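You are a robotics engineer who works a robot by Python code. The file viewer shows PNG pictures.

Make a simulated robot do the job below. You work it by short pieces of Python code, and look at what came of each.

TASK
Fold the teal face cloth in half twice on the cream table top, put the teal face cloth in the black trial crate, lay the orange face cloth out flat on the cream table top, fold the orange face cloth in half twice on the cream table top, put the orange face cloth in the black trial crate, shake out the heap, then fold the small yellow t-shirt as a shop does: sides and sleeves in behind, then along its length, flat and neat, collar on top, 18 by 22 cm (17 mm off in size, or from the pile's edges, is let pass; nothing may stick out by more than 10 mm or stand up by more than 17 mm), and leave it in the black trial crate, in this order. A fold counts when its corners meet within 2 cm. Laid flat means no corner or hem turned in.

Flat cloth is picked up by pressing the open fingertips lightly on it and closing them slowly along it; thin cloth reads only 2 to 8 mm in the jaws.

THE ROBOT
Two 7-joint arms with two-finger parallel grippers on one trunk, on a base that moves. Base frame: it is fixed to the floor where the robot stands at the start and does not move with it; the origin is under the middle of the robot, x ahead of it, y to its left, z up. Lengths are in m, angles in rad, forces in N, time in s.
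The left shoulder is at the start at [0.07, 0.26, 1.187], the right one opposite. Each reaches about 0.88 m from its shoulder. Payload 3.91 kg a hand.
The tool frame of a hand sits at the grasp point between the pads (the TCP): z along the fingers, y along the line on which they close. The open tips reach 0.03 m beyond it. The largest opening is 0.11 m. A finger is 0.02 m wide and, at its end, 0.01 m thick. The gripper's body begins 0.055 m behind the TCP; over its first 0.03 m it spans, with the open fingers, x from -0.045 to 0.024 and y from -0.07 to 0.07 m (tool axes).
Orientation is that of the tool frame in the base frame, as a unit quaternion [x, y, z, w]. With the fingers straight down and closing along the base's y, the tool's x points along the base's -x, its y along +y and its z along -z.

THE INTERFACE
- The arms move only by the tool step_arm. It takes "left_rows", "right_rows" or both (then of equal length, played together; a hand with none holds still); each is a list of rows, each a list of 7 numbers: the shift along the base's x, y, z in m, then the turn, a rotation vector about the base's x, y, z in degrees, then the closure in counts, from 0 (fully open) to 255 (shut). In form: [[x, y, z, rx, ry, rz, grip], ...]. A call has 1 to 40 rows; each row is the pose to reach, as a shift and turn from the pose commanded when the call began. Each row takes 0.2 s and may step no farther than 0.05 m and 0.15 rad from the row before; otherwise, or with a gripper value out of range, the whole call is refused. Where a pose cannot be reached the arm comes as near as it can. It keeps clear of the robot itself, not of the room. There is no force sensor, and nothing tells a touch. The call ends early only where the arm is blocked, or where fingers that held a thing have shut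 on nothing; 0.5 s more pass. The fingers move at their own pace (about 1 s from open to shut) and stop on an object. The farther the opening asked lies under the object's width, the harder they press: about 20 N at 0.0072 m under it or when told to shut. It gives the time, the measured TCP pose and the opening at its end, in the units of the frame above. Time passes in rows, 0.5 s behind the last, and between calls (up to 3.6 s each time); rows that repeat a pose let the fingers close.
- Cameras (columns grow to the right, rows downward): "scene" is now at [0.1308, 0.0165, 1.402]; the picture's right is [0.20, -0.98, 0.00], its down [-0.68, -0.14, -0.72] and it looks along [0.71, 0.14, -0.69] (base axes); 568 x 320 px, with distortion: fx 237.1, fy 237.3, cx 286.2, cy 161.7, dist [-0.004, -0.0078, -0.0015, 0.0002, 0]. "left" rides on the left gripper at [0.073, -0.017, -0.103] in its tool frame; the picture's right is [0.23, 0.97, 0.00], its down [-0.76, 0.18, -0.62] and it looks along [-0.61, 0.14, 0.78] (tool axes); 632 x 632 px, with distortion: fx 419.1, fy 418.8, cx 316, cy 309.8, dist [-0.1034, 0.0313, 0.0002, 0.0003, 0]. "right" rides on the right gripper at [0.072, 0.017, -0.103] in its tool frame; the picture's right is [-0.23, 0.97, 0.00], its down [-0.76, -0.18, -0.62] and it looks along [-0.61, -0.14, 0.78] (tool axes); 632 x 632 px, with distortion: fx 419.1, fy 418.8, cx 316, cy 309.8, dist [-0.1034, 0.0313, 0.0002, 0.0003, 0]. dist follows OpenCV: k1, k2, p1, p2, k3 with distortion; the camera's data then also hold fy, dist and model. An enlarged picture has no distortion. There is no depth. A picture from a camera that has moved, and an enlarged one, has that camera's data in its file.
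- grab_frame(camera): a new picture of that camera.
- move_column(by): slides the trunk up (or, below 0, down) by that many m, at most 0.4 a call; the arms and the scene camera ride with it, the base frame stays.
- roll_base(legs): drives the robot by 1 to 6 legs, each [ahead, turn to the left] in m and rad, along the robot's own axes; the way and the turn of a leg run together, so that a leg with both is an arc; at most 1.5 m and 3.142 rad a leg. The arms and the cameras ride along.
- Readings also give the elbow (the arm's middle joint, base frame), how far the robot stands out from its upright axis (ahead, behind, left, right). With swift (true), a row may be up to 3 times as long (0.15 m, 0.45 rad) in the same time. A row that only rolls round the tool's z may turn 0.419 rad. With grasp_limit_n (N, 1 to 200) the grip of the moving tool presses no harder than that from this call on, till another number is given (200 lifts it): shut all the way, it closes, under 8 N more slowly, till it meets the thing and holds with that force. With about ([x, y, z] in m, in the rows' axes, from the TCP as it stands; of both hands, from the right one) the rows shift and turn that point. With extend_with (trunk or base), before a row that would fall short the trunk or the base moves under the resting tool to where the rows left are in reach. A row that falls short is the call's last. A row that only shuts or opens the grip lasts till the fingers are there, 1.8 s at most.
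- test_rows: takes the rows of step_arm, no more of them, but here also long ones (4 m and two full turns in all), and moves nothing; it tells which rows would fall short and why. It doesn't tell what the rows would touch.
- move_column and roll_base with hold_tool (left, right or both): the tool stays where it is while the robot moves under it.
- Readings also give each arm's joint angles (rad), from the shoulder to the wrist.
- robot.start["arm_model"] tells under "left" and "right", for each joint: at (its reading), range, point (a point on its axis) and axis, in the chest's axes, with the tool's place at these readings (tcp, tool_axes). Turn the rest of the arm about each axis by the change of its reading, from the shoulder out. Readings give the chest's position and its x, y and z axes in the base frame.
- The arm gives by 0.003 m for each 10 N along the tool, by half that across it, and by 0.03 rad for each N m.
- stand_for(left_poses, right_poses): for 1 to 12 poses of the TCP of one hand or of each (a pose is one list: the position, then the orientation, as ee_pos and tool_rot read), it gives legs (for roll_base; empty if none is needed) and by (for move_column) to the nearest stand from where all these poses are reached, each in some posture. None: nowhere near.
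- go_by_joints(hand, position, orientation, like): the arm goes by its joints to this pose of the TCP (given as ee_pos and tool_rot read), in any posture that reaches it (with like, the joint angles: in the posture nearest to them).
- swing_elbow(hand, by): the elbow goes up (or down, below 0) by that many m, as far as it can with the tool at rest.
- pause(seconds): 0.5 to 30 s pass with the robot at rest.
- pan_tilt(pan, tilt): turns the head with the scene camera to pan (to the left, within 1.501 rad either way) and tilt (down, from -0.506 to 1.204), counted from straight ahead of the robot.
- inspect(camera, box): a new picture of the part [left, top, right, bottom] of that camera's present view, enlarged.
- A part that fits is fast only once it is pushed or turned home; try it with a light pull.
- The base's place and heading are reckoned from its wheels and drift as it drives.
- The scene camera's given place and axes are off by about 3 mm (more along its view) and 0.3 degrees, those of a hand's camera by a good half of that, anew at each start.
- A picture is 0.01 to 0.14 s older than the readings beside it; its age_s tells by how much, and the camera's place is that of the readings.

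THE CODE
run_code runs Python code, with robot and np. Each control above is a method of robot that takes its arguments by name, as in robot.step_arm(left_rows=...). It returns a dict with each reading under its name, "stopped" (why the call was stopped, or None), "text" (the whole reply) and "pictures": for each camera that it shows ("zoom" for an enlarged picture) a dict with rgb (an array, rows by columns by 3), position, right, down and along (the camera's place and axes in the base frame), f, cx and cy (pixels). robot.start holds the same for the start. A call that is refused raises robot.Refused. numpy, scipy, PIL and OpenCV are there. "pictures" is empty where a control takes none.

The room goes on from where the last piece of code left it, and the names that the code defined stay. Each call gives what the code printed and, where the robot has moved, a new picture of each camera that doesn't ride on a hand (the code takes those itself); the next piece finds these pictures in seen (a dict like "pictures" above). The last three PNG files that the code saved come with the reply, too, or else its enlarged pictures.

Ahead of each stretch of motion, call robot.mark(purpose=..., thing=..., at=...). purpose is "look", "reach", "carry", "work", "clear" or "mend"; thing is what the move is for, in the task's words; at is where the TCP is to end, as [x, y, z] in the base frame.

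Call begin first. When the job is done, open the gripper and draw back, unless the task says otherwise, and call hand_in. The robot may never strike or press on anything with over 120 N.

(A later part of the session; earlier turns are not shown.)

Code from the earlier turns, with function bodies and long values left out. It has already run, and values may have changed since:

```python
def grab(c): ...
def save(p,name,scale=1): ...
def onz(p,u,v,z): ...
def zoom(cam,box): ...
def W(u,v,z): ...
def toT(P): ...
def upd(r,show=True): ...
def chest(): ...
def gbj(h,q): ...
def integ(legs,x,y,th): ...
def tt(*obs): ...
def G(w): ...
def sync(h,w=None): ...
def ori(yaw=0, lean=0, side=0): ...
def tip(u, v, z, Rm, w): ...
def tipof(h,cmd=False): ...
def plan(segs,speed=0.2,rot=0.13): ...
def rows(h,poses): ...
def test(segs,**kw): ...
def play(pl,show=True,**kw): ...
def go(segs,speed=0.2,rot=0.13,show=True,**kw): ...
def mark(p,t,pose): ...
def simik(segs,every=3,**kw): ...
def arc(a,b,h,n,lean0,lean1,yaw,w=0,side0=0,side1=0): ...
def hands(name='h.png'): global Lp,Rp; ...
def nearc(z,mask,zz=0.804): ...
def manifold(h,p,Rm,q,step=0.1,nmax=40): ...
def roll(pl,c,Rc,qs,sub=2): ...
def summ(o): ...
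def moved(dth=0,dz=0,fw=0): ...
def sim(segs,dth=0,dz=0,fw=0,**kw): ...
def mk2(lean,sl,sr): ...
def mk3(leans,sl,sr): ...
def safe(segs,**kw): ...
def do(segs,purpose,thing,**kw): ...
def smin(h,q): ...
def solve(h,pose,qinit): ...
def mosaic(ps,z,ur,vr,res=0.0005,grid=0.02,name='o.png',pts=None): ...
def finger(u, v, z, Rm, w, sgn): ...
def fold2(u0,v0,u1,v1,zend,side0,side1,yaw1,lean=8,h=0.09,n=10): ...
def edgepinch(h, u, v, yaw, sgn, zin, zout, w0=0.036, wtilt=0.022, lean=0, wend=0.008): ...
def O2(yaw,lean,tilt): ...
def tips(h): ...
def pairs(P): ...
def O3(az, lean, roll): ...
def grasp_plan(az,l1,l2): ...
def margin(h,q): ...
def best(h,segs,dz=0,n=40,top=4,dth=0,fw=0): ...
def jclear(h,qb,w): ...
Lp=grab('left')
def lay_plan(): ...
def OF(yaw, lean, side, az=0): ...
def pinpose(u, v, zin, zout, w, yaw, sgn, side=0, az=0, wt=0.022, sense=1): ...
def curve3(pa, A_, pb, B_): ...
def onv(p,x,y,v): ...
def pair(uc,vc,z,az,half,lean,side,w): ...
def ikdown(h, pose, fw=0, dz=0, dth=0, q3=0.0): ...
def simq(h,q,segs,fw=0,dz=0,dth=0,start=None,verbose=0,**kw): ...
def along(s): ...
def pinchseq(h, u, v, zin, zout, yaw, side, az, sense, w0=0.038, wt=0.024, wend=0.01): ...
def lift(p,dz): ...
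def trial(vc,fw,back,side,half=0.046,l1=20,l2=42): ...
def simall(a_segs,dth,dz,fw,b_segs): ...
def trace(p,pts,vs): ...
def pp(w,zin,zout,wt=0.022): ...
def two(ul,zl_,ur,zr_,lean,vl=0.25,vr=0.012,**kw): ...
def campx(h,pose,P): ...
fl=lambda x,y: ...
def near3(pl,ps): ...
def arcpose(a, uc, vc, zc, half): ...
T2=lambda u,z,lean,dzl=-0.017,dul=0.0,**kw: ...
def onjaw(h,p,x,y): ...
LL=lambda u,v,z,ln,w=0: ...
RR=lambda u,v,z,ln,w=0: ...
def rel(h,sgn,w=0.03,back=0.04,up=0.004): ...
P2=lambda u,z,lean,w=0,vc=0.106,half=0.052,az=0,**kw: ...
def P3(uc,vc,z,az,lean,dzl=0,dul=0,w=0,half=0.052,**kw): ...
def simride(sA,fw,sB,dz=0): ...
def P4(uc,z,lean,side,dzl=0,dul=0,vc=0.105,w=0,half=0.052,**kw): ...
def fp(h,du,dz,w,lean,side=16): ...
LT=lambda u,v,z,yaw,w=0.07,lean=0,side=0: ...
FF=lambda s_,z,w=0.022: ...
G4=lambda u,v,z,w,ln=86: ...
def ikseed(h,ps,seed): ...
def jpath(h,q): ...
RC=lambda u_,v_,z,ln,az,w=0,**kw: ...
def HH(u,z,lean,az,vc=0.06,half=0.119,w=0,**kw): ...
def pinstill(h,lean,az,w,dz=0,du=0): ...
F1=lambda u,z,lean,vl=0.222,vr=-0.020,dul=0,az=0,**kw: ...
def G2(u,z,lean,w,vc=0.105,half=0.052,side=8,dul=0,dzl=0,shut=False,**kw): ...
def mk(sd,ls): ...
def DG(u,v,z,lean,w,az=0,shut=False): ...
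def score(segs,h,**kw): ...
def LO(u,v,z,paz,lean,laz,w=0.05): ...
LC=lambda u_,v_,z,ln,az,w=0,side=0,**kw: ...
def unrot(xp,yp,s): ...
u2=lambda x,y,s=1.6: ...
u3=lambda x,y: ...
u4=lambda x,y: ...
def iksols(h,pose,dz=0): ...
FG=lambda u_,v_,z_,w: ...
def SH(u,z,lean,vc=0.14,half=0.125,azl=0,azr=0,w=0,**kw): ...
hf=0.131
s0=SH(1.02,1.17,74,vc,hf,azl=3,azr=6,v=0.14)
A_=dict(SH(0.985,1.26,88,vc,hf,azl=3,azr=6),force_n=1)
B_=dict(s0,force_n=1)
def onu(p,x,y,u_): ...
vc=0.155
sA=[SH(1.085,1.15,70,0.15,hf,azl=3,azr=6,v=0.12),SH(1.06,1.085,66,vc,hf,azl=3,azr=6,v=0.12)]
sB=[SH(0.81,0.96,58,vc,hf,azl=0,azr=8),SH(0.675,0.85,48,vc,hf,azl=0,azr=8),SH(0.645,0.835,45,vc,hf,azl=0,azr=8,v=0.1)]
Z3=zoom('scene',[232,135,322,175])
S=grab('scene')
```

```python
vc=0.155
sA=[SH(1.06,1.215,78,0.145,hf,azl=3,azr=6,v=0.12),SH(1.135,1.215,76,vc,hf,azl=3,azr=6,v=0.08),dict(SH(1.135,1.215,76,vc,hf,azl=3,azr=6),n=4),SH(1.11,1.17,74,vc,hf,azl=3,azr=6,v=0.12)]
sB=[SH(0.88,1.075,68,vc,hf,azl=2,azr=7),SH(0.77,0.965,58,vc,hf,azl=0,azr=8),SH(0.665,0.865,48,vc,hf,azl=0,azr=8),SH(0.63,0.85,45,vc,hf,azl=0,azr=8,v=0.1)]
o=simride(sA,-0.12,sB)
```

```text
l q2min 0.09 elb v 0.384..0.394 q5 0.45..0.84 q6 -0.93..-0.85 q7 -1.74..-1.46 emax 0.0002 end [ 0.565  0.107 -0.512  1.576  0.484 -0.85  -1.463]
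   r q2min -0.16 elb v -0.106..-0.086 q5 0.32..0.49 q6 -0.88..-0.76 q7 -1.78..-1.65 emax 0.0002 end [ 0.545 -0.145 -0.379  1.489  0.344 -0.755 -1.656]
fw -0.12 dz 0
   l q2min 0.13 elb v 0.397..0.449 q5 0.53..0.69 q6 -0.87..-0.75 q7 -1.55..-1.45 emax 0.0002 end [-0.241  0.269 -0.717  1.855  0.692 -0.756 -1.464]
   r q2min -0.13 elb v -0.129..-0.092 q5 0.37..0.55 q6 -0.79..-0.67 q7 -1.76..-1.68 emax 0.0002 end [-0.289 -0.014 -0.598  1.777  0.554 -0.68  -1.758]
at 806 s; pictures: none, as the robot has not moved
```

```python
if do(sA,'work','small yellow t-shirt'):
    robot.mark(purpose='work',thing='small yellow t-shirt',at=W(0.96,vc+hf,1.18).tolist())
    upd(robot.roll_base(legs=[[-0.12,0]]));sync('left');sync('right')
    do(sB,'work','small yellow t-shirt')
hands()
Z3=zoom('scene',[170,110,370,245]); save(Z3,'z3.png',2.0)
```

```text
l q2min 0.09 elb v 0.384..0.394 q5 0.45..0.84 q6 -0.93..-0.85 q7 -1.74..-1.46 emax 0.0002 end [ 0.565  0.108 -0.512  1.576  0.484 -0.85  -1.463]
   r q2min -0.16 elb v -0.106..-0.086 q5 0.32..0.49 q6 -0.88..-0.76 q7 -1.78..-1.65 emax 0.0002 end [ 0.545 -0.145 -0.379  1.489  0.344 -0.755 -1.657]
15 rows: every row is in reach
l tcpT [1.081, 0.2853, 1.1799] w 0.0028 elbT [0.642 0.392 1.117] q [0.571, 0.112, -0.522, 1.576, 0.497, -0.855, -1.466]
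r tcpT [1.0805, 0.0196, 1.1797] w 0.0028 elbT [ 0.628 -0.092  1.116] q [0.543, -0.14, -0.375, 1.497, 0.33, -0.757, -1.616]
t 810.6 base [0.3118, 0.1756, 0.187] chest [0.3141, 0.1743, 1.4208] out [0.77, 0.28, 0.36, 0.32]
l tip [1.1098, 0.287, 1.1717] err [-0.2  1.   1.7]
r tip [1.1092, 0.0228, 1.1715] err [-0.8 -1.2  1.5]
l tcpT [0.9677, 0.2862, 1.177] w 0.0028 elbT [0.525 0.392 1.117] q [0.571, 0.112, -0.522, 1.576, 0.497, -0.853, -1.466]
r tcpT [0.9669, 0.0202, 1.1763] w 0.0028 elbT [ 0.51  -0.091  1.116] q [0.543, -0.14, -0.375, 1.496, 0.33, -0.756, -1.616]
t 812.1 base [0.2012, 0.1506, 0.193] chest [0.2032, 0.1531, 1.4206] out [0.78, 0.28, 0.36, 0.32]
   l q2min 0.13 elb v 0.399..0.453 q5 0.54..0.72 q6 -0.88..-0.75 q7 -1.57..-1.46 emax 0.0002 end [-0.245  0.279 -0.737  1.867  0.717 -0.753 -1.468]
   r q2min -0.12 elb v -0.133..-0.095 q5 0.36..0.57 q6 -0.79..-0.67 q7 -1.76..-1.65 emax 0.0002 end [-0.293  0.001 -0.622  1.789  0.574 -0.679 -1.753]
14 rows: every row is in reach
l tcpT [0.6049, 0.2859, 0.8737] w 0.0028 elbT [0.231 0.455 1.057] q [-0.244, 0.283, -0.745, 1.873, 0.728, -0.757, -1.468]
r tcpT [0.605, 0.0212, 0.8742] w 0.0028 elbT [ 0.206 -0.135  1.051] q [-0.293, 0.007, -0.632, 1.796, 0.581, -0.682, -1.745]
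t 815.8 base [0.2011, 0.1506, 0.193] chest [0.1988, 0.1522, 1.4209] out [0.41, 0.28, 0.42, 0.33]
l tip [0.6261, 0.2859, 0.8525] err [-3.9 -0.1  2.5]
r tip [0.6261, 0.0242, 0.8531] err [-3.9  0.2  3.1]
at 816 s; pictures: scene, h.png, z3.png
```

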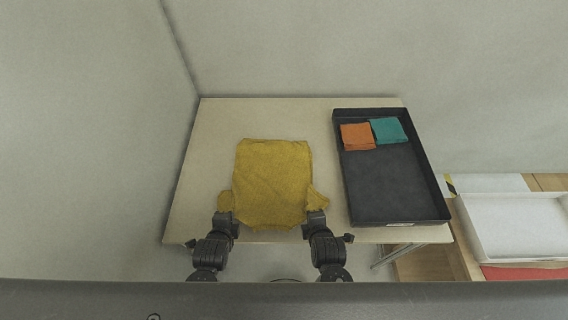

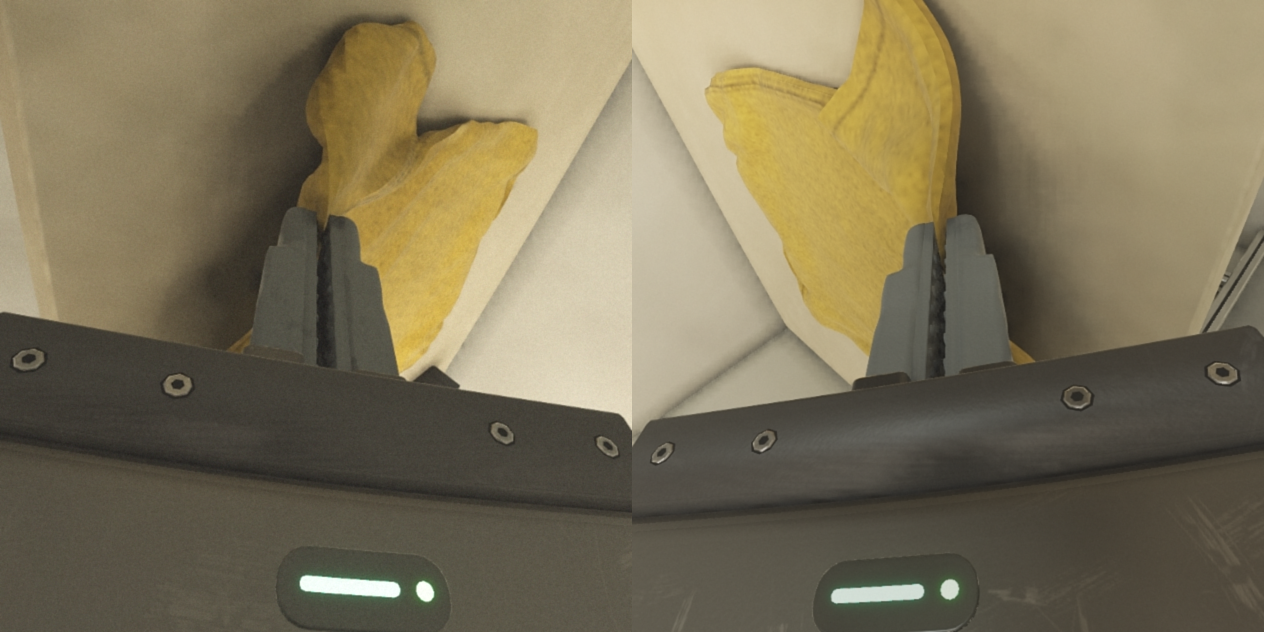

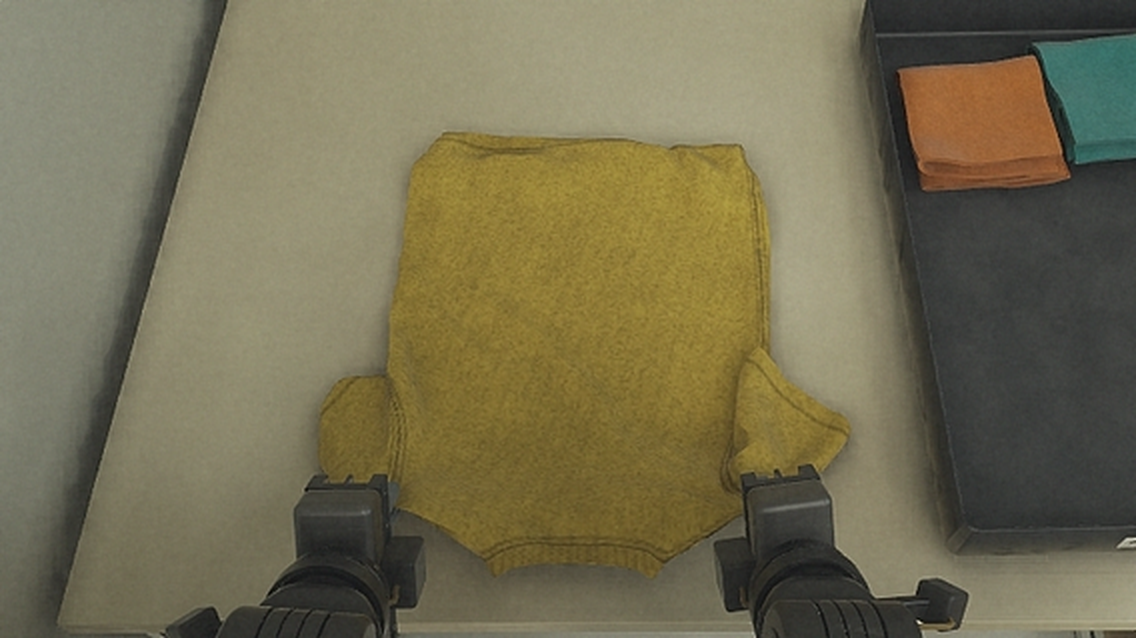

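```python
Za=zoom('scene',[205,130,340,190]);Zb=zoom('scene',[205,175,340,245])
mosaic([Z3],0.805,(0.52,1.04),(-0.12,0.44),res=0.0005,grid=0.02)
save(Za,'za.png',2);save(Zb,'zb.png',2)
```

```text
at 816 s; pictures: o.png, za.png, zb.png
```

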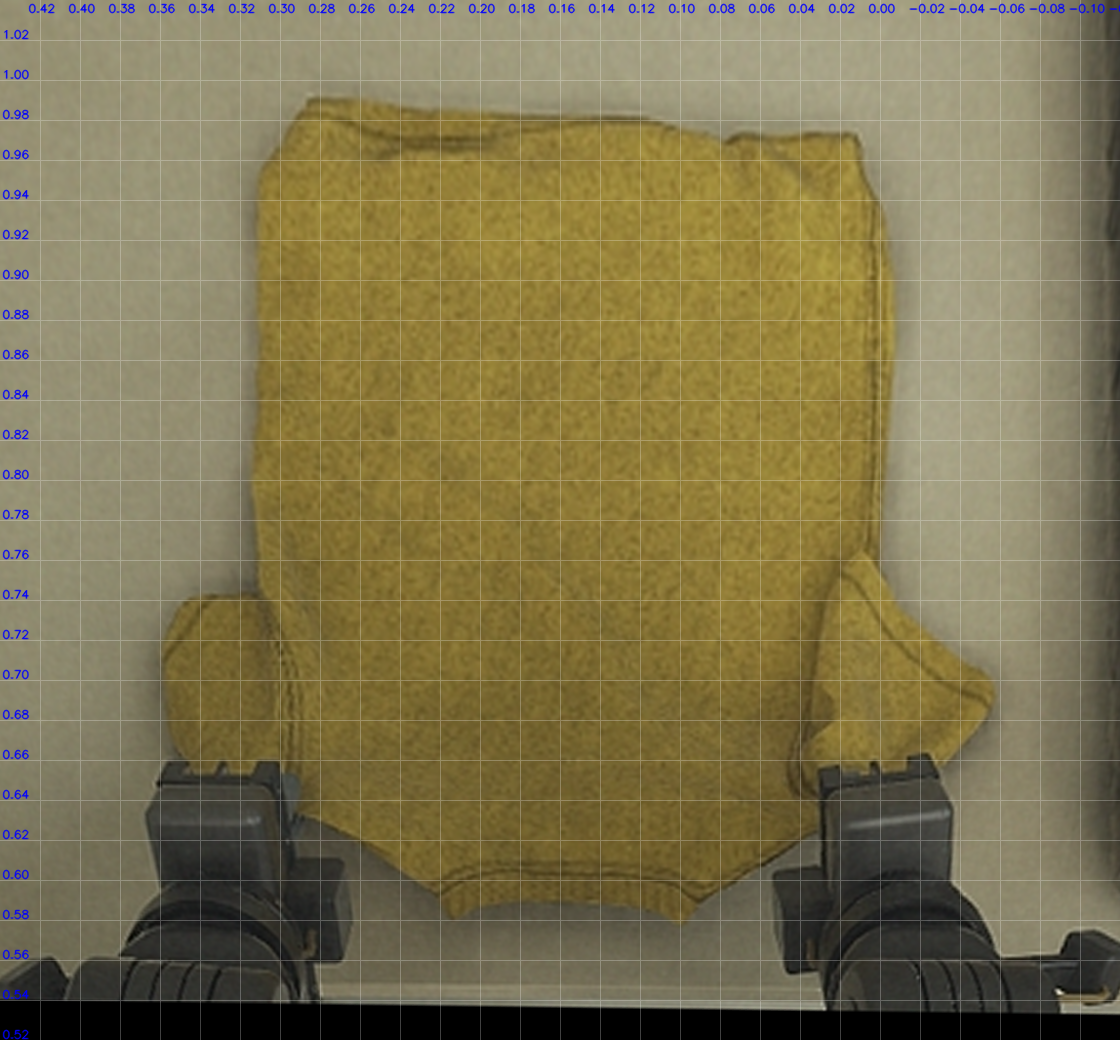

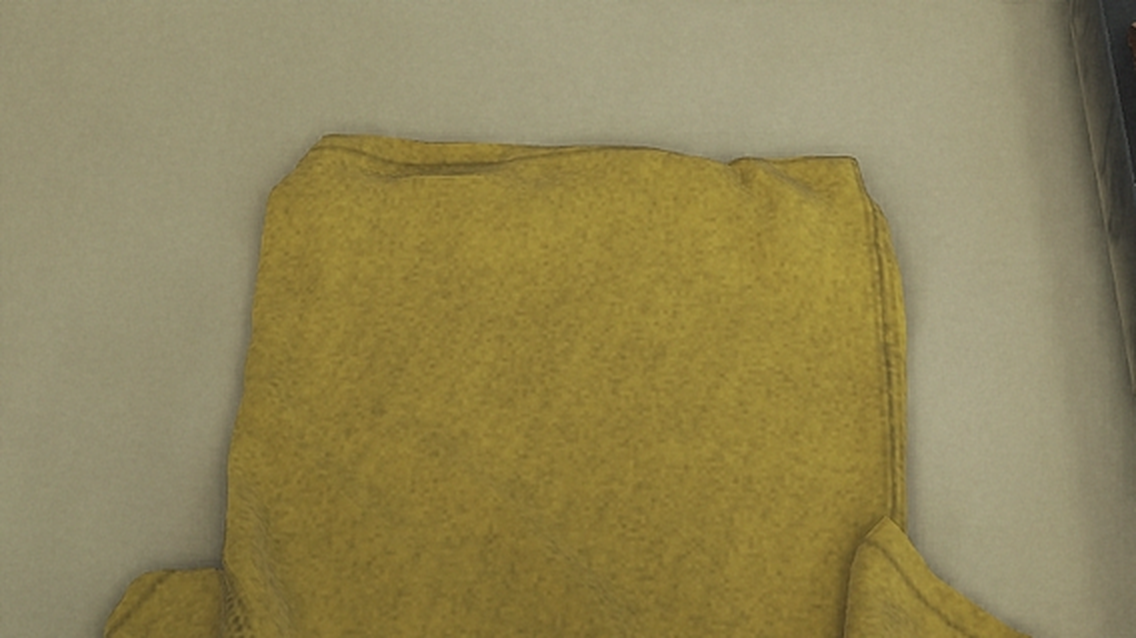

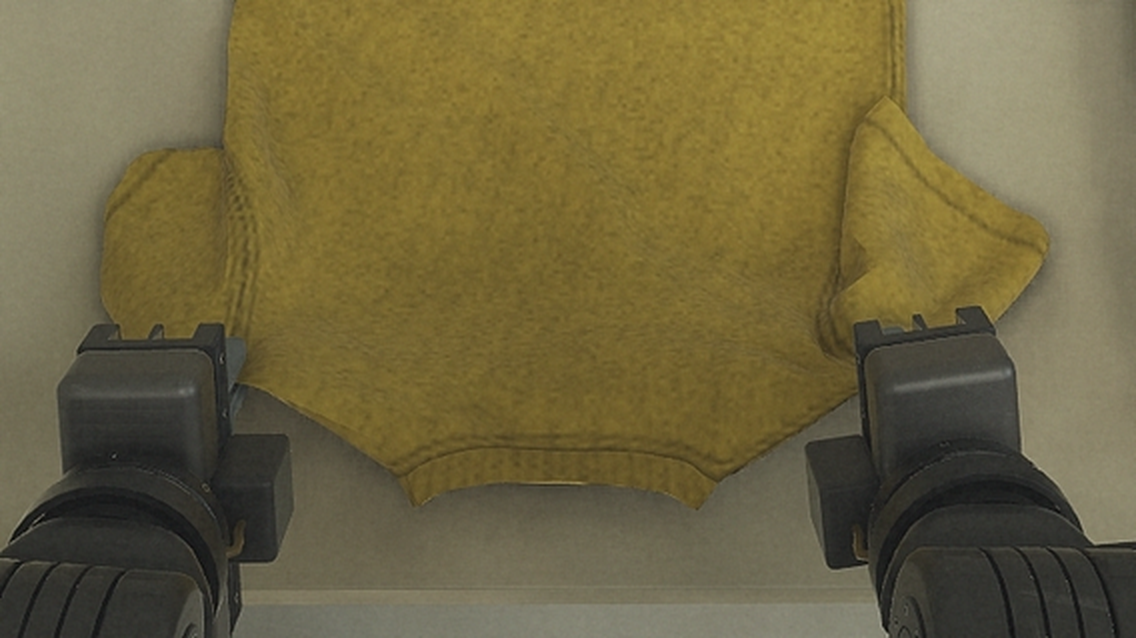

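```python
do([SH(0.620,0.814,45,vc,hf+0.001,azl=2,azr=6,v=0.08)],'work','small yellow t-shirt')
la,lb=rel('left',-1,0.018,0.045,0.012);ra,rb=rel('right',1,0.018,0.045,0.012)
lb[2]=rb[2]=0.025
do([dict(L=la,R=ra,n=2),dict(L=lb,R=rb,v=0.08)],'clear','small yellow t-shirt')
hands()
Z3=zoom('scene',[190,125,360,245])
mosaic([Z3],0.805,(0.52,1.04),(-0.12,0.44),res=0.0005,grid=0.02)
```

```text
l q2min 0.26 elb v 0.445..0.451 q5 0.70..0.71 q6 -0.72..-0.66 q7 -1.43..-1.38 emax 0.0000 end [-0.244  0.257 -0.746  1.73   0.696 -0.657 -1.376]
   r q2min -0.00 elb v -0.134..-0.131 q5 0.55..0.57 q6 -0.65..-0.57 q7 -1.71..-1.66 emax 0.0000 end [-0.288 -0.005 -0.62   1.653  0.554 -0.569 -1.664]
3 rows: every row is in reach
l tcpT [0.595, 0.2863, 0.8379] w 0.0028 elbT [0.227 0.445 1.056] q [-0.253, 0.258, -0.747, 1.744, 0.709, -0.654, -1.388]
r tcpT [0.5952, 0.0205, 0.8379] w 0.0028 elbT [ 0.205 -0.134  1.052] q [-0.297, 0.002, -0.625, 1.669, 0.555, -0.569, -1.662]
t 817.9 base [0.2011, 0.1506, 0.193] chest [0.1981, 0.152, 1.4209] out [0.4, 0.28, 0.41, 0.33]
l tip [0.6163, 0.2871, 0.8167] err [-3.7  0.1  2.7]
r tip [0.6164, 0.0229, 0.8168] err [-3.6 -0.1  2.8]
   l q2min 0.26 elb v 0.445..0.449 q5 0.69..0.79 q6 -0.68..-0.65 q7 -1.47..-1.38 emax 0.0003 end [-0.334  0.27  -0.775  1.842  0.792 -0.646 -1.467]
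   r q2min -0.01 elb v -0.140..-0.130 q5 0.56..0.62 q6 -0.59..-0.57 q7 -1.72..-1.67 emax 0.0002 end [-0.386  0.021 -0.655  1.775  0.617 -0.571 -1.723]
5 rows: every row is in reach
l tcpT [0.5556, 0.2844, 0.8548] w 0.0257 elbT [0.194 0.449 1.065] q [-0.346, 0.269, -0.777, 1.855, 0.801, -0.639, -1.477]
r tcpT [0.5562, 0.0163, 0.8549] w 0.0254 elbT [ 0.169 -0.142  1.062] q [-0.396, 0.028, -0.66, 1.789, 0.618, -0.567, -1.721]
t 819.6 base [0.2012, 0.1506, 0.193] chest [0.1986, 0.1521, 1.4209] out [0.37, 0.28, 0.41, 0.33]
l tip [0.5768, 0.2851, 0.8337] err [-3.5 -0.5  2.4]
r tip [0.5773, 0.0186, 0.8337] err [-3.2 -0.2  2.4]
at 820 s; pictures: scene, h.png, o.png
```

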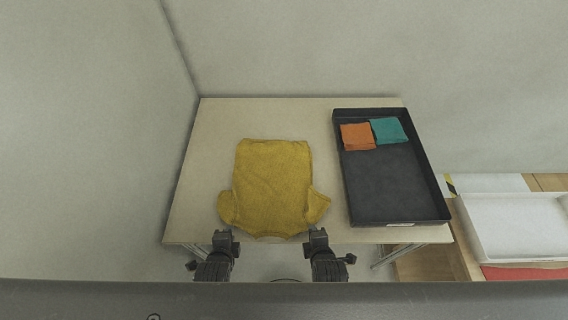

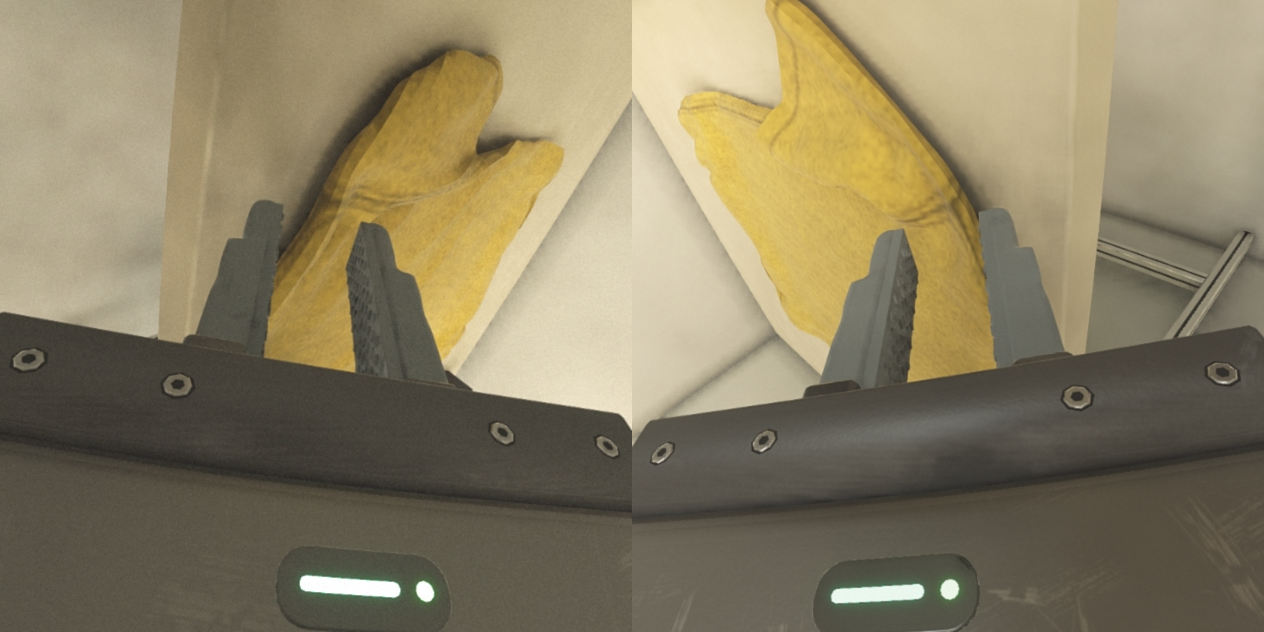

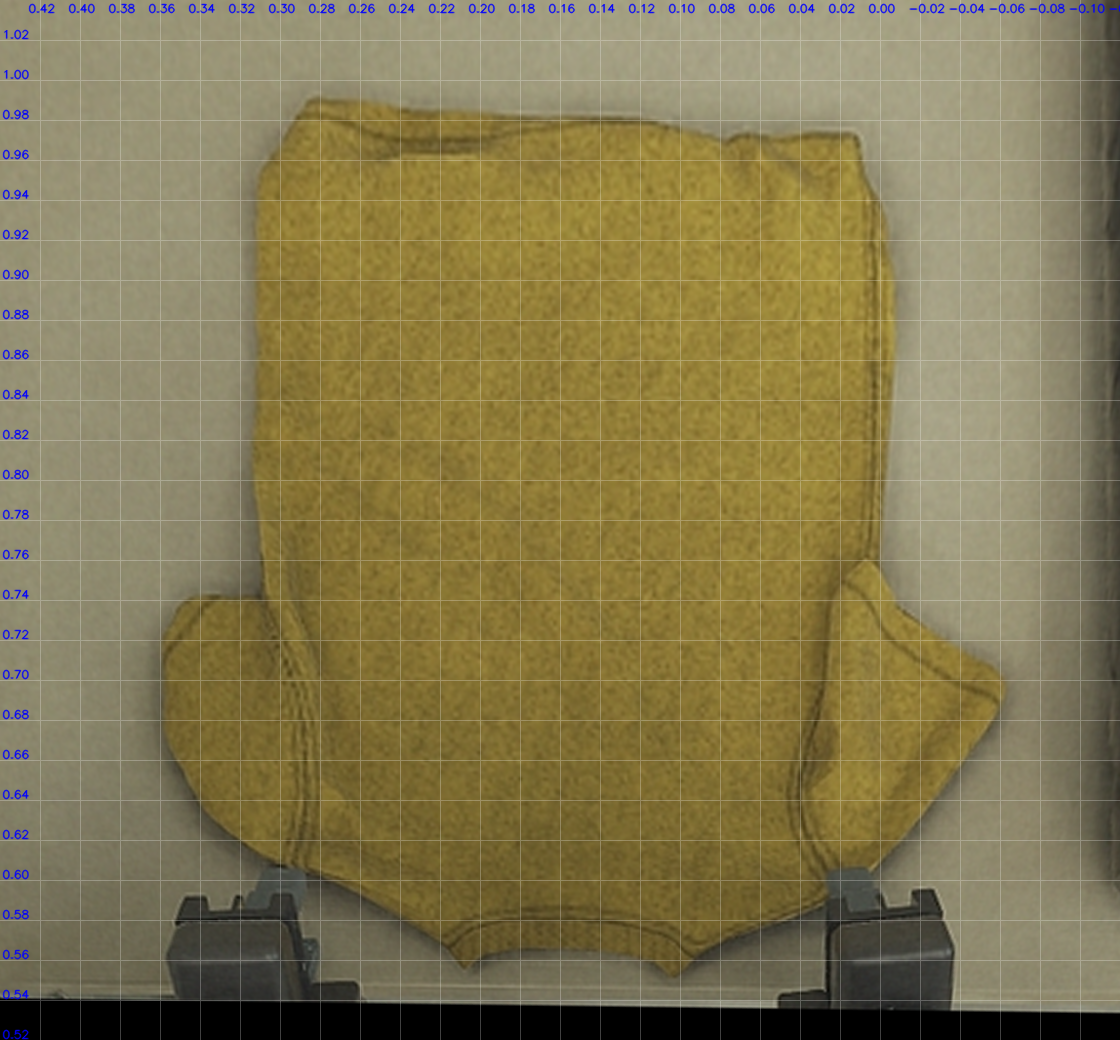

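```python
sync('left');sync('right')
segs=[dict(L=tip(0.62,0.32,0.86,OF(-50,32,4,0),0.05),R=tip(0.62,-0.01,0.86,OF(50,32,0,0),0.05)),dict(L=tip(0.672,0.355,0.858,OF(0,15,3,0),0.05),R=tip(0.675,-0.045,0.86,OF(0,15,2,0),0.05))]
print(safe(segs))
```

```text
l q2min 0.03 elb v 0.366..0.444 q5 0.80..1.35 q6 -1.48..-0.70 q7 -1.42..-0.95 emax 0.0002 end [ 0.076  0.036 -0.38   1.717  1.345 -1.482 -0.952]
   r q2min -0.37 elb v -0.130..-0.009 q5 0.64..1.42 q6 -1.22..-0.62 q7 -1.67..-1.35 emax 0.0001 end [ 0.114 -0.369 -0.123  1.631  1.424 -1.223 -1.353]
15 rows: every row is in reach
True
at 820 s; pictures: scene
```

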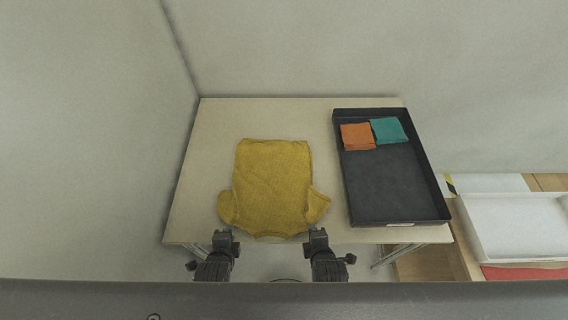

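```python
segs=[dict(L=tip(0.62,0.32,0.86,OF(-50,34,2,0),0.05),R=tip(0.62,-0.01,0.86,OF(50,34,4,0),0.05)),dict(L=tip(0.672,0.35,0.86,OF(0,20,-2,0),0.05),R=tip(0.675,-0.045,0.86,OF(0,20,8,0),0.05))]
do(segs,'reach','small yellow t-shirt')
hands()
ZL=zoom('left',[130,0,510,300]);ZR=zoom('right',[130,0,510,300]);save(np.rot90(np.hstack([ZR['rgb'],ZL['rgb']]),2).copy(),'zz.png')
```

```text
l q2min -0.13 elb v 0.319..0.446 q5 0.51..0.79 q6 -1.39..-0.69 q7 -1.41..-0.56 emax 0.0002 end [-0.082 -0.13  -0.013  1.848  0.539 -1.39  -0.563]
   r q2min -0.35 elb v -0.133..-0.023 q5 0.57..0.86 q6 -1.31..-0.62 q7 -1.66..-0.93 emax 0.0000 end [-0.027 -0.346 -0.05   1.765  0.855 -1.309 -0.928]
15 rows: every row is in reach
l tcpT [0.6613, 0.351, 0.8888] w 0.0496 elbT [0.298 0.318 1.044] q [-0.079, -0.131, -0.016, 1.85, 0.562, -1.398, -0.592]
r tcpT [0.6647, -0.0492, 0.8883] w 0.0499 elbT [ 0.294 -0.091  1.046] q [-0.079, -0.148, -0.161, 1.803, 0.311, -1.381, -0.23]
t 824.3 base [0.2011, 0.1506, 0.193] chest [0.1979, 0.1522, 1.4202] out [0.47, 0.28, 0.32, 0.32]
l tip [0.6716, 0.3499, 0.8606] err [-0.4 -0.1  0.6]
r tip [0.6748, -0.045, 0.8604] err [-0.2 -0.   0.4]
at 824 s; pictures: scene, h.png, zz.png
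```

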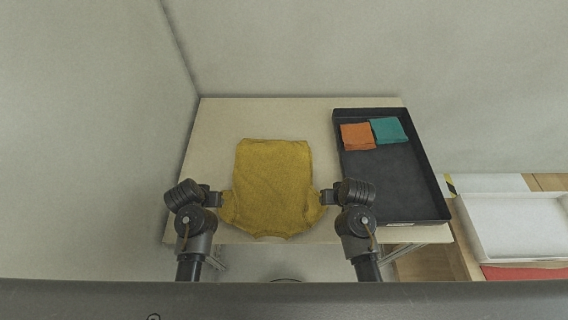

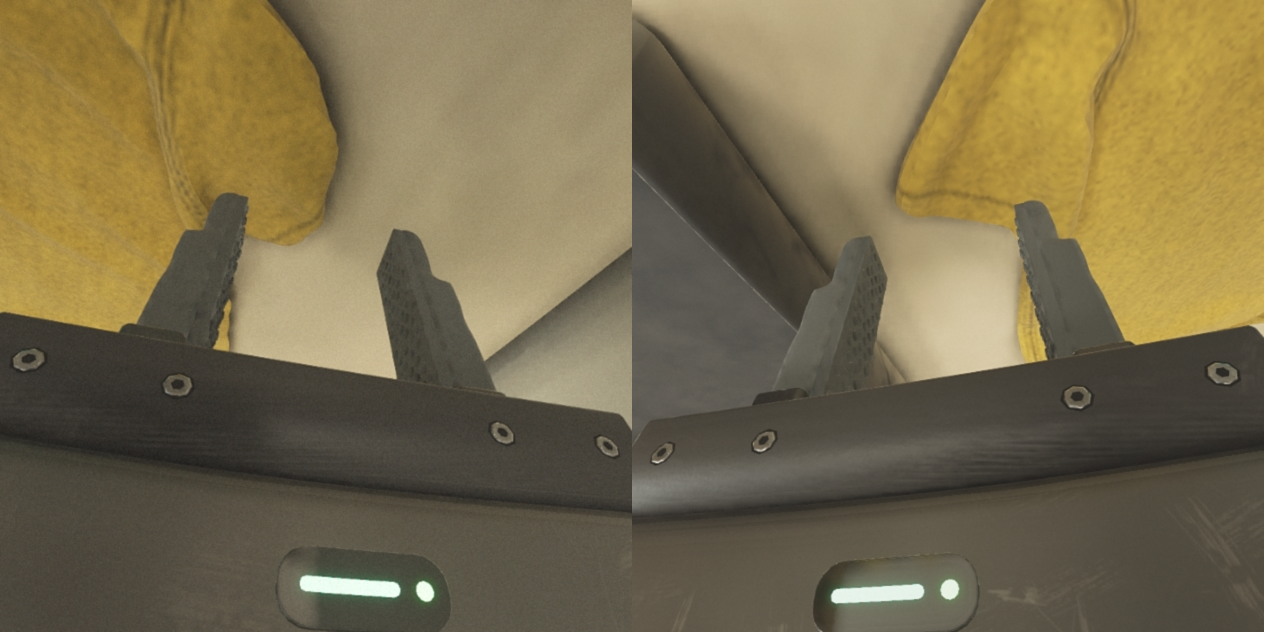

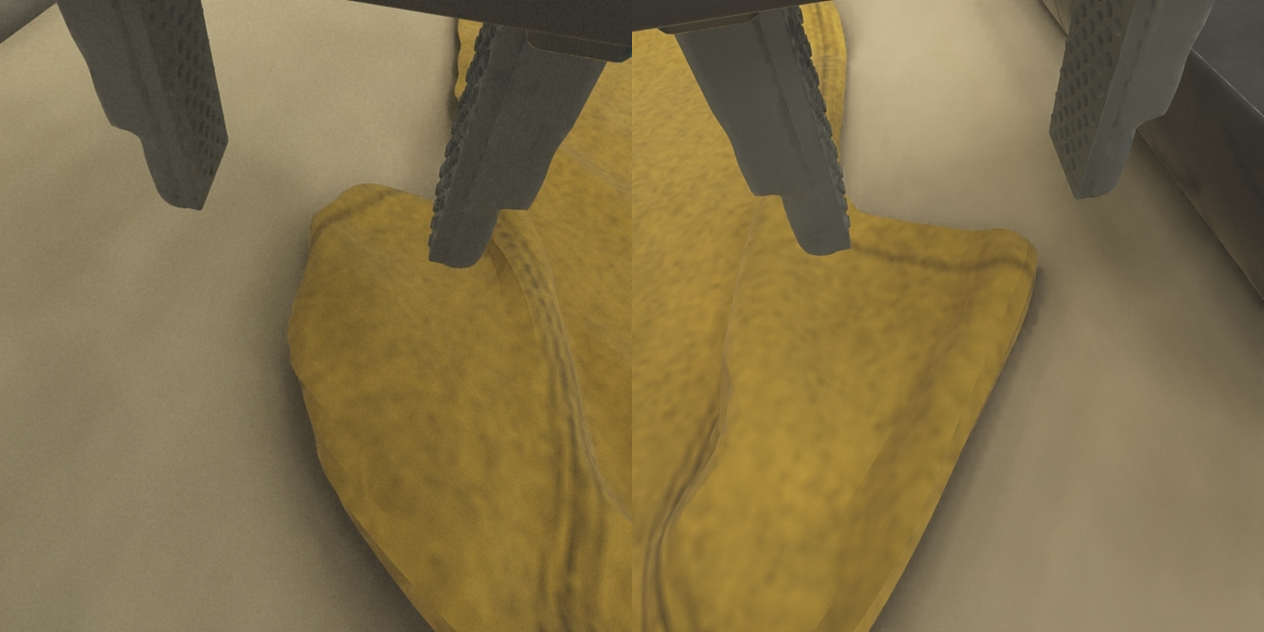

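```python
print([toT(onz(Lp,*px,0.81)).round(3) for px in [(338,150),(318,75),(290,25)]])
def SL(u,v,z,tilt,lean,w=0): return tip(u,v,z,OF(0,lean,tilt,0),w)   # closing along v; tilt>0: tips to the left
psL=pinchseq('left',0.655,0.324,0.8062,0.8022,90,8,-90,1,w0=0.045)
a=[dict(L=lift(psL[0],0.03),v=0.12),dict(L=psL[0],v=0.06)]+[dict(L=p,n=1) for p in psL[1:-1]]+[dict(L=psL[-1],n=3)]
b=[dict(L=SL(0.655,0.315,0.84,0,12),v=0.1),dict(L=SL(0.655,0.275,0.878,5,17),v=0.12),dict(L=SL(0.655,0.225,0.878,8,17),v=0.12),dict(L=SL(0.655,0.18,0.845,10,14),v=0.1)]
sim(a);sim(a+b);r=test(a+b+[dict(L=SL(0.655,0.15,0.82,5,10))])
```

```text
[array([0.669, 0.354, 0.81 ]), array([0.639, 0.34 , 0.81 ]), array([0.624, 0.327, 0.81 ])]
   l q2min -0.24 elb v 0.285..0.336 q5 0.49..0.60 q6 -1.57..-1.46 q7 -0.68..-0.55 emax 0.0002 end [ 0.017 -0.236  0.178  1.622  0.501 -1.474 -0.671]
   l q2min -0.24 elb v 0.285..0.460 q5 0.49..0.95 q6 -1.71..-1.46 q7 -0.68..0.33 emax 0.0002 end [ 0.35   0.105 -1.218  1.523  0.908 -1.665  0.304]
25 rows: every row is in reach
at 824 s; pictures: scene
```

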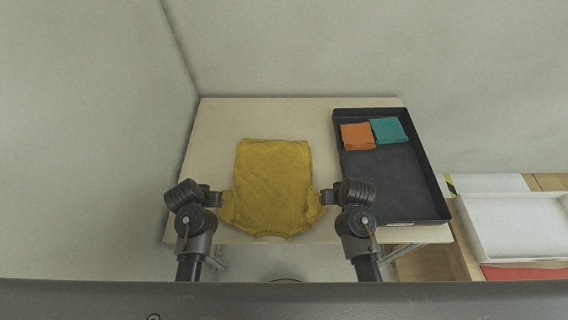

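```python
psL=pinchseq('left',0.655,0.325,0.8064,0.8024,90,10,-90,1,w0=0.045)
a=[dict(L=lift(pinchseq('left',0.657,0.325,0.8064,0.8024,90,16,-90,1,w0=0.045)[0],0.028),v=0.12),dict(L=psL[0],v=0.06)]+[dict(L=p,n=1) for p in psL[1:-1]]+[dict(L=psL[-1],n=3)]
do(a,'reach','small yellow t-shirt')
ZL=zoom('left',[160,20,480,320]);save(np.rot90(ZL['rgb'],2).copy(),'zz.png',1.3)
Z3=zoom('scene',[190,170,290,245]);save(Z3,'z3.png',1.6)
```

```text
l q2min -0.27 elb v 0.275..0.303 q5 0.43..0.52 q6 -1.44..-1.39 q7 -0.68..-0.61 emax 0.0002 end [ 0.002 -0.265  0.224  1.644  0.443 -1.438 -0.665]
13 rows: every row is in reach
l tcpT [0.6503, 0.3349, 0.8348] w 0.0028 elbT [0.318 0.309 1.046] q [-0.023, -0.18, 0.305, 1.646, -0.391, -1.447, 0.091]
r tcpT [0.6645, -0.0487, 0.8882] w 0.0499 elbT [ 0.293 -0.092  1.046] q [-0.079, -0.147, -0.166, 1.803, 0.314, -1.379, -0.227]
t 829.3 base [0.2011, 0.1506, 0.193] chest [0.1982, 0.152, 1.4204] out [0.47, 0.28, 0.33, 0.32]
l tip [0.6553, 0.3298, 0.8057] err [ 0.3 -0.1  0.1]
at 829 s; pictures: scene, zz.png, z3.png
```

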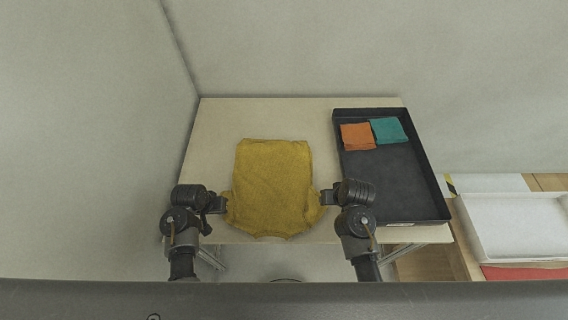

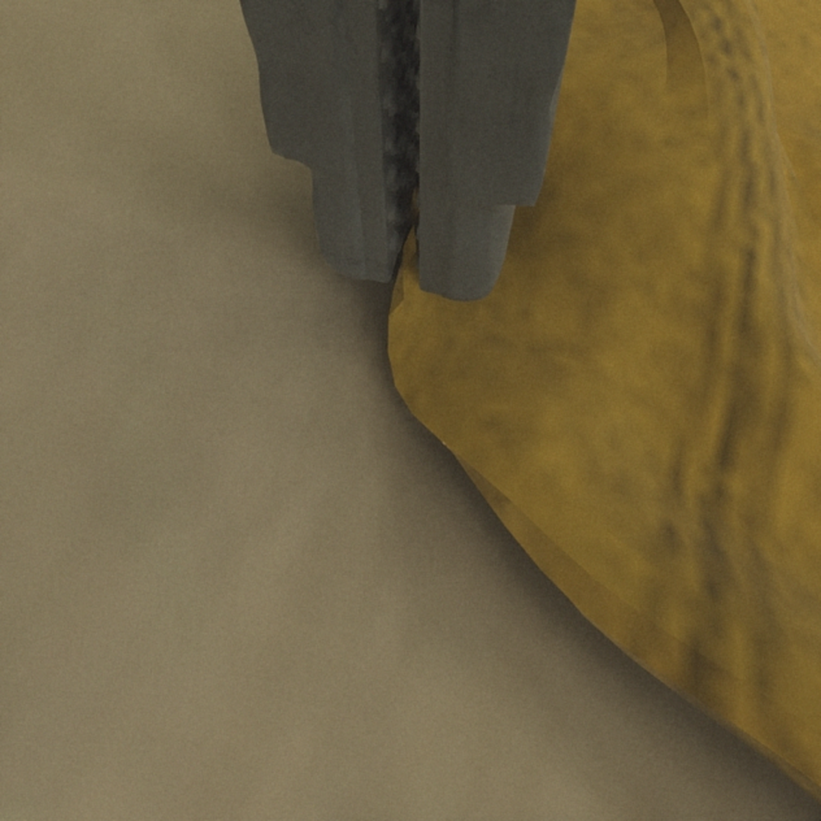

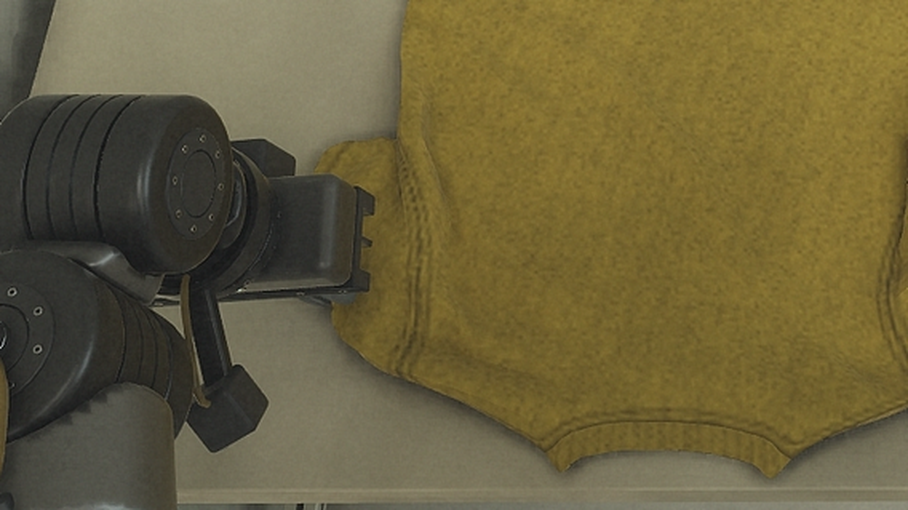

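```python
b=[dict(L=SL(0.655,0.322,0.84,-5,20),v=0.08),dict(L=SL(0.655,0.288,0.878,-2,28),v=0.1),dict(L=SL(0.655,0.238,0.886,3,29),v=0.1),dict(L=SL(0.655,0.195,0.86,5,24),v=0.1)]
do(b,'work','small yellow t-shirt')
Lp=grab('left');save(np.rot90(Lp['rgb'],2).copy(),'zz.png',1.4)
Z3=zoom('scene',[200,160,320,245]);save(Z3,'z3.png',1.8)
```

```text
l q2min -0.15 elb v 0.317..0.501 q5 -0.36..0.78 q6 -1.52..-1.30 q7 0.13..0.65 emax 0.0003 end [ 0.337  0.269 -1.298  1.728  0.723 -1.525  0.598]
12 rows: every row is in reach
LEFT ELBOW NEAR WALL
NOT MOVED
at 829 s; pictures: scene, zz.png, z3.png
```

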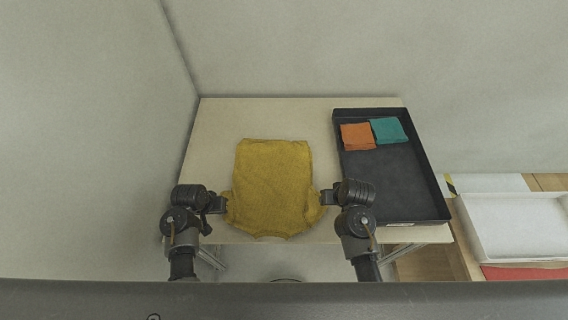

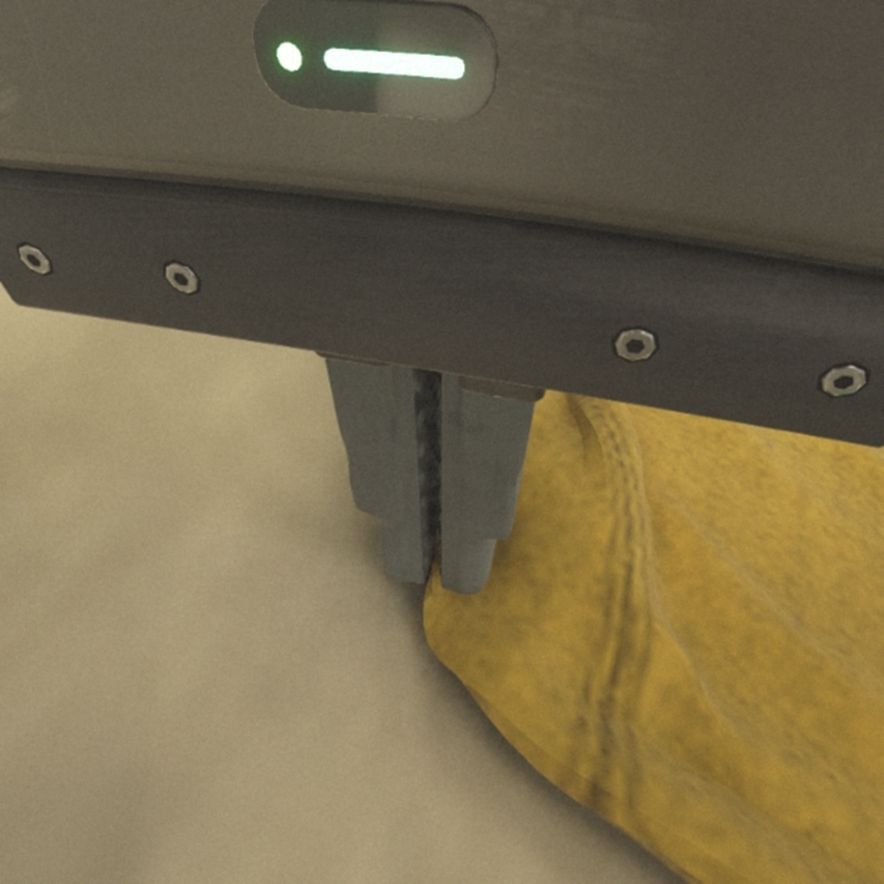

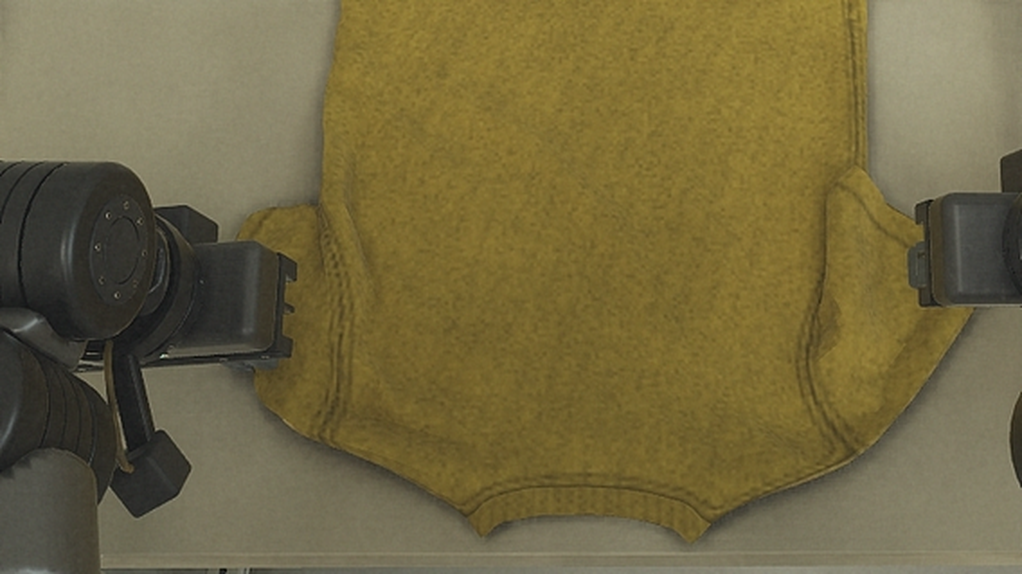

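```python
for tl,ln in [((-10,-12,-14,-14),(20,30,30,26)),((-8,-8,-8,-8),(24,36,38,32)),((-12,-16,-20,-20),(20,30,30,26))]:
    b=[dict(L=SL(0.655,0.322,0.84,tl[0],ln[0]),v=0.08),dict(L=SL(0.655,0.288,0.878,tl[1],ln[1]),v=0.1),dict(L=SL(0.655,0.238,0.886,tl[2],ln[2]),v=0.1),dict(L=SL(0.655,0.195,0.86,tl[3],ln[3]),v=0.1)]
    sim(b+[dict(L=SL(0.655,0.165,0.822,-8,15))])
```

```text
l q2min -0.33 elb v 0.255..0.312 q5 -0.51..0.43 q6 -1.41..-1.20 q7 -0.03..0.08 emax 0.0002 end [-0.022 -0.111 -0.481  1.61   0.431 -1.322  0.024]
   l q2min -0.26 elb v 0.261..0.323 q5 -0.39..0.74 q6 -1.38..-0.99 q7 -0.42..0.10 emax 0.0003 end [-0.037 -0.256 -0.375  1.579  0.743 -1.259 -0.417]
   l q2min -0.37 elb v 0.243..0.335 q5 -0.96..0.21 q6 -1.42..-1.20 q7 -0.03..0.33 emax 0.0003 end [-0.005 -0.046 -0.507  1.622  0.206 -1.338  0.286]
at 829 s; pictures: none, as the robot has not moved
```

```python
tl,ln=(-9,-9,-9,-9),(20,31,32,27)
b=[dict(L=SL(0.655,0.322,0.84,tl[0],ln[0]),v=0.08),dict(L=SL(0.655,0.288,0.878,tl[1],ln[1]),v=0.1),dict(L=SL(0.655,0.238,0.886,tl[2],ln[2]),v=0.1),dict(L=SL(0.655,0.195,0.86,tl[3],ln[3]),v=0.1)]
do(b,'work','small yellow t-shirt')
Lp=grab('left');save(np.rot90(Lp['rgb'],2).copy(),'zz.png',1.4)
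Z3=zoom('scene',[200,160,320,245]);save(Z3,'z3.png',1.8)
```

```text
l q2min -0.21 elb v 0.297..0.338 q5 -0.42..0.45 q6 -1.41..-1.16 q7 -0.09..0.09 emax 0.0002 end [-0.152 -0.07  -0.448  1.826  0.453 -1.185 -0.089]
12 rows: every row is in reach
l tcpT [0.6415, 0.1993, 0.8866] w 0.0028 elbT [0.279 0.359 1.041] q [-0.119, 0.016, -0.525, 1.831, 0.382, -1.211, 0.087]
r tcpT [0.6645, -0.0489, 0.8881] w 0.0499 elbT [ 0.293 -0.092  1.046] q [-0.079, -0.147, -0.164, 1.803, 0.312, -1.379, -0.229]
t 832.7 base [0.2011, 0.1506, 0.193] chest [0.1981, 0.152, 1.4203] out [0.47, 0.28, 0.33, 0.32]
l tip [0.6548, 0.1946, 0.8601] err [-0.2 -0.4  0.1]
at 833 s; pictures: scene, zz.png, z3.png
```

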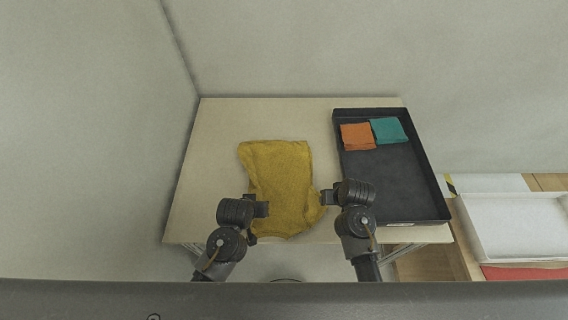

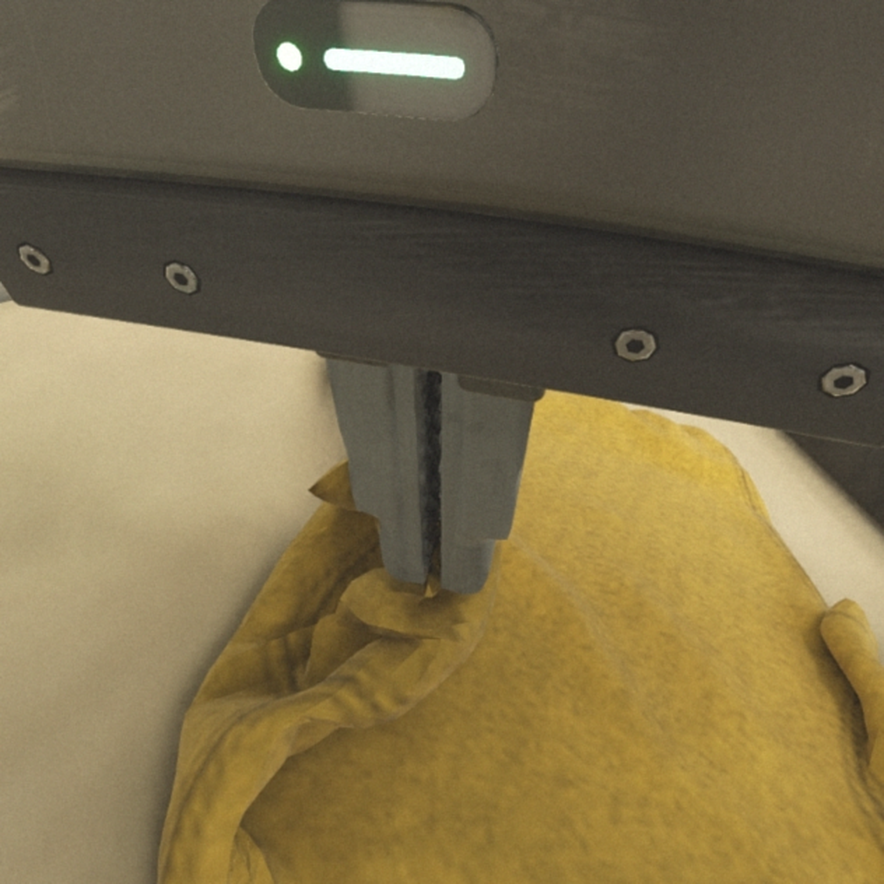

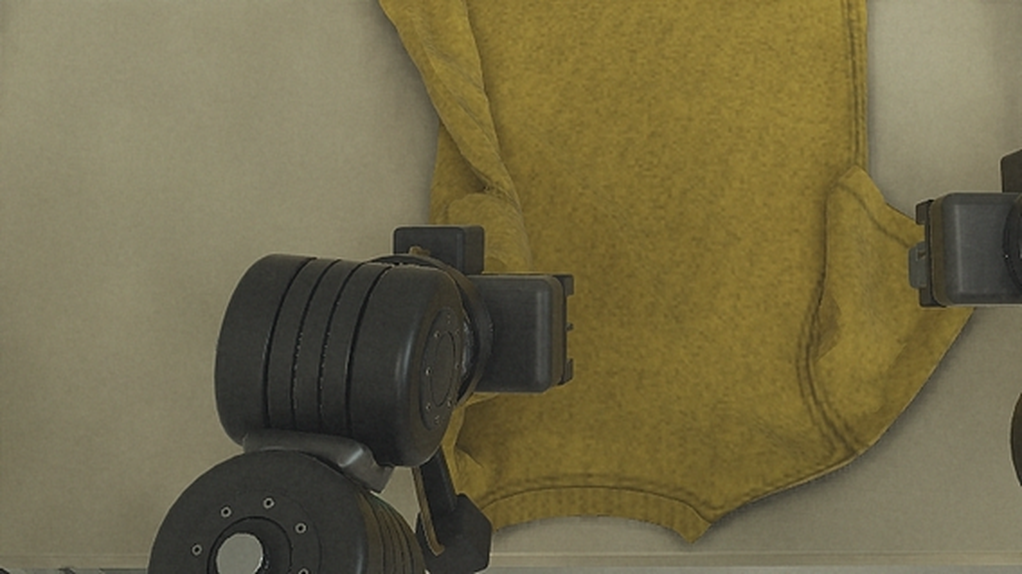

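```python
Z3=zoom('scene',[190,125,360,245])
mosaic([Z3,Lp],0.808,(0.53,1.01),(0.08,0.36),res=0.0005,grid=0.02)
ZL=zoom('left',[230,0,560,330]);save(np.rot90(ZL['rgb'],2).copy(),'zz.png',1.6)
Z4=zoom('scene',[235,170,285,215]);save(Z4,'z3.png',1.8)
```

```text
at 833 s; pictures: o.png, zz.png, z3.png
```

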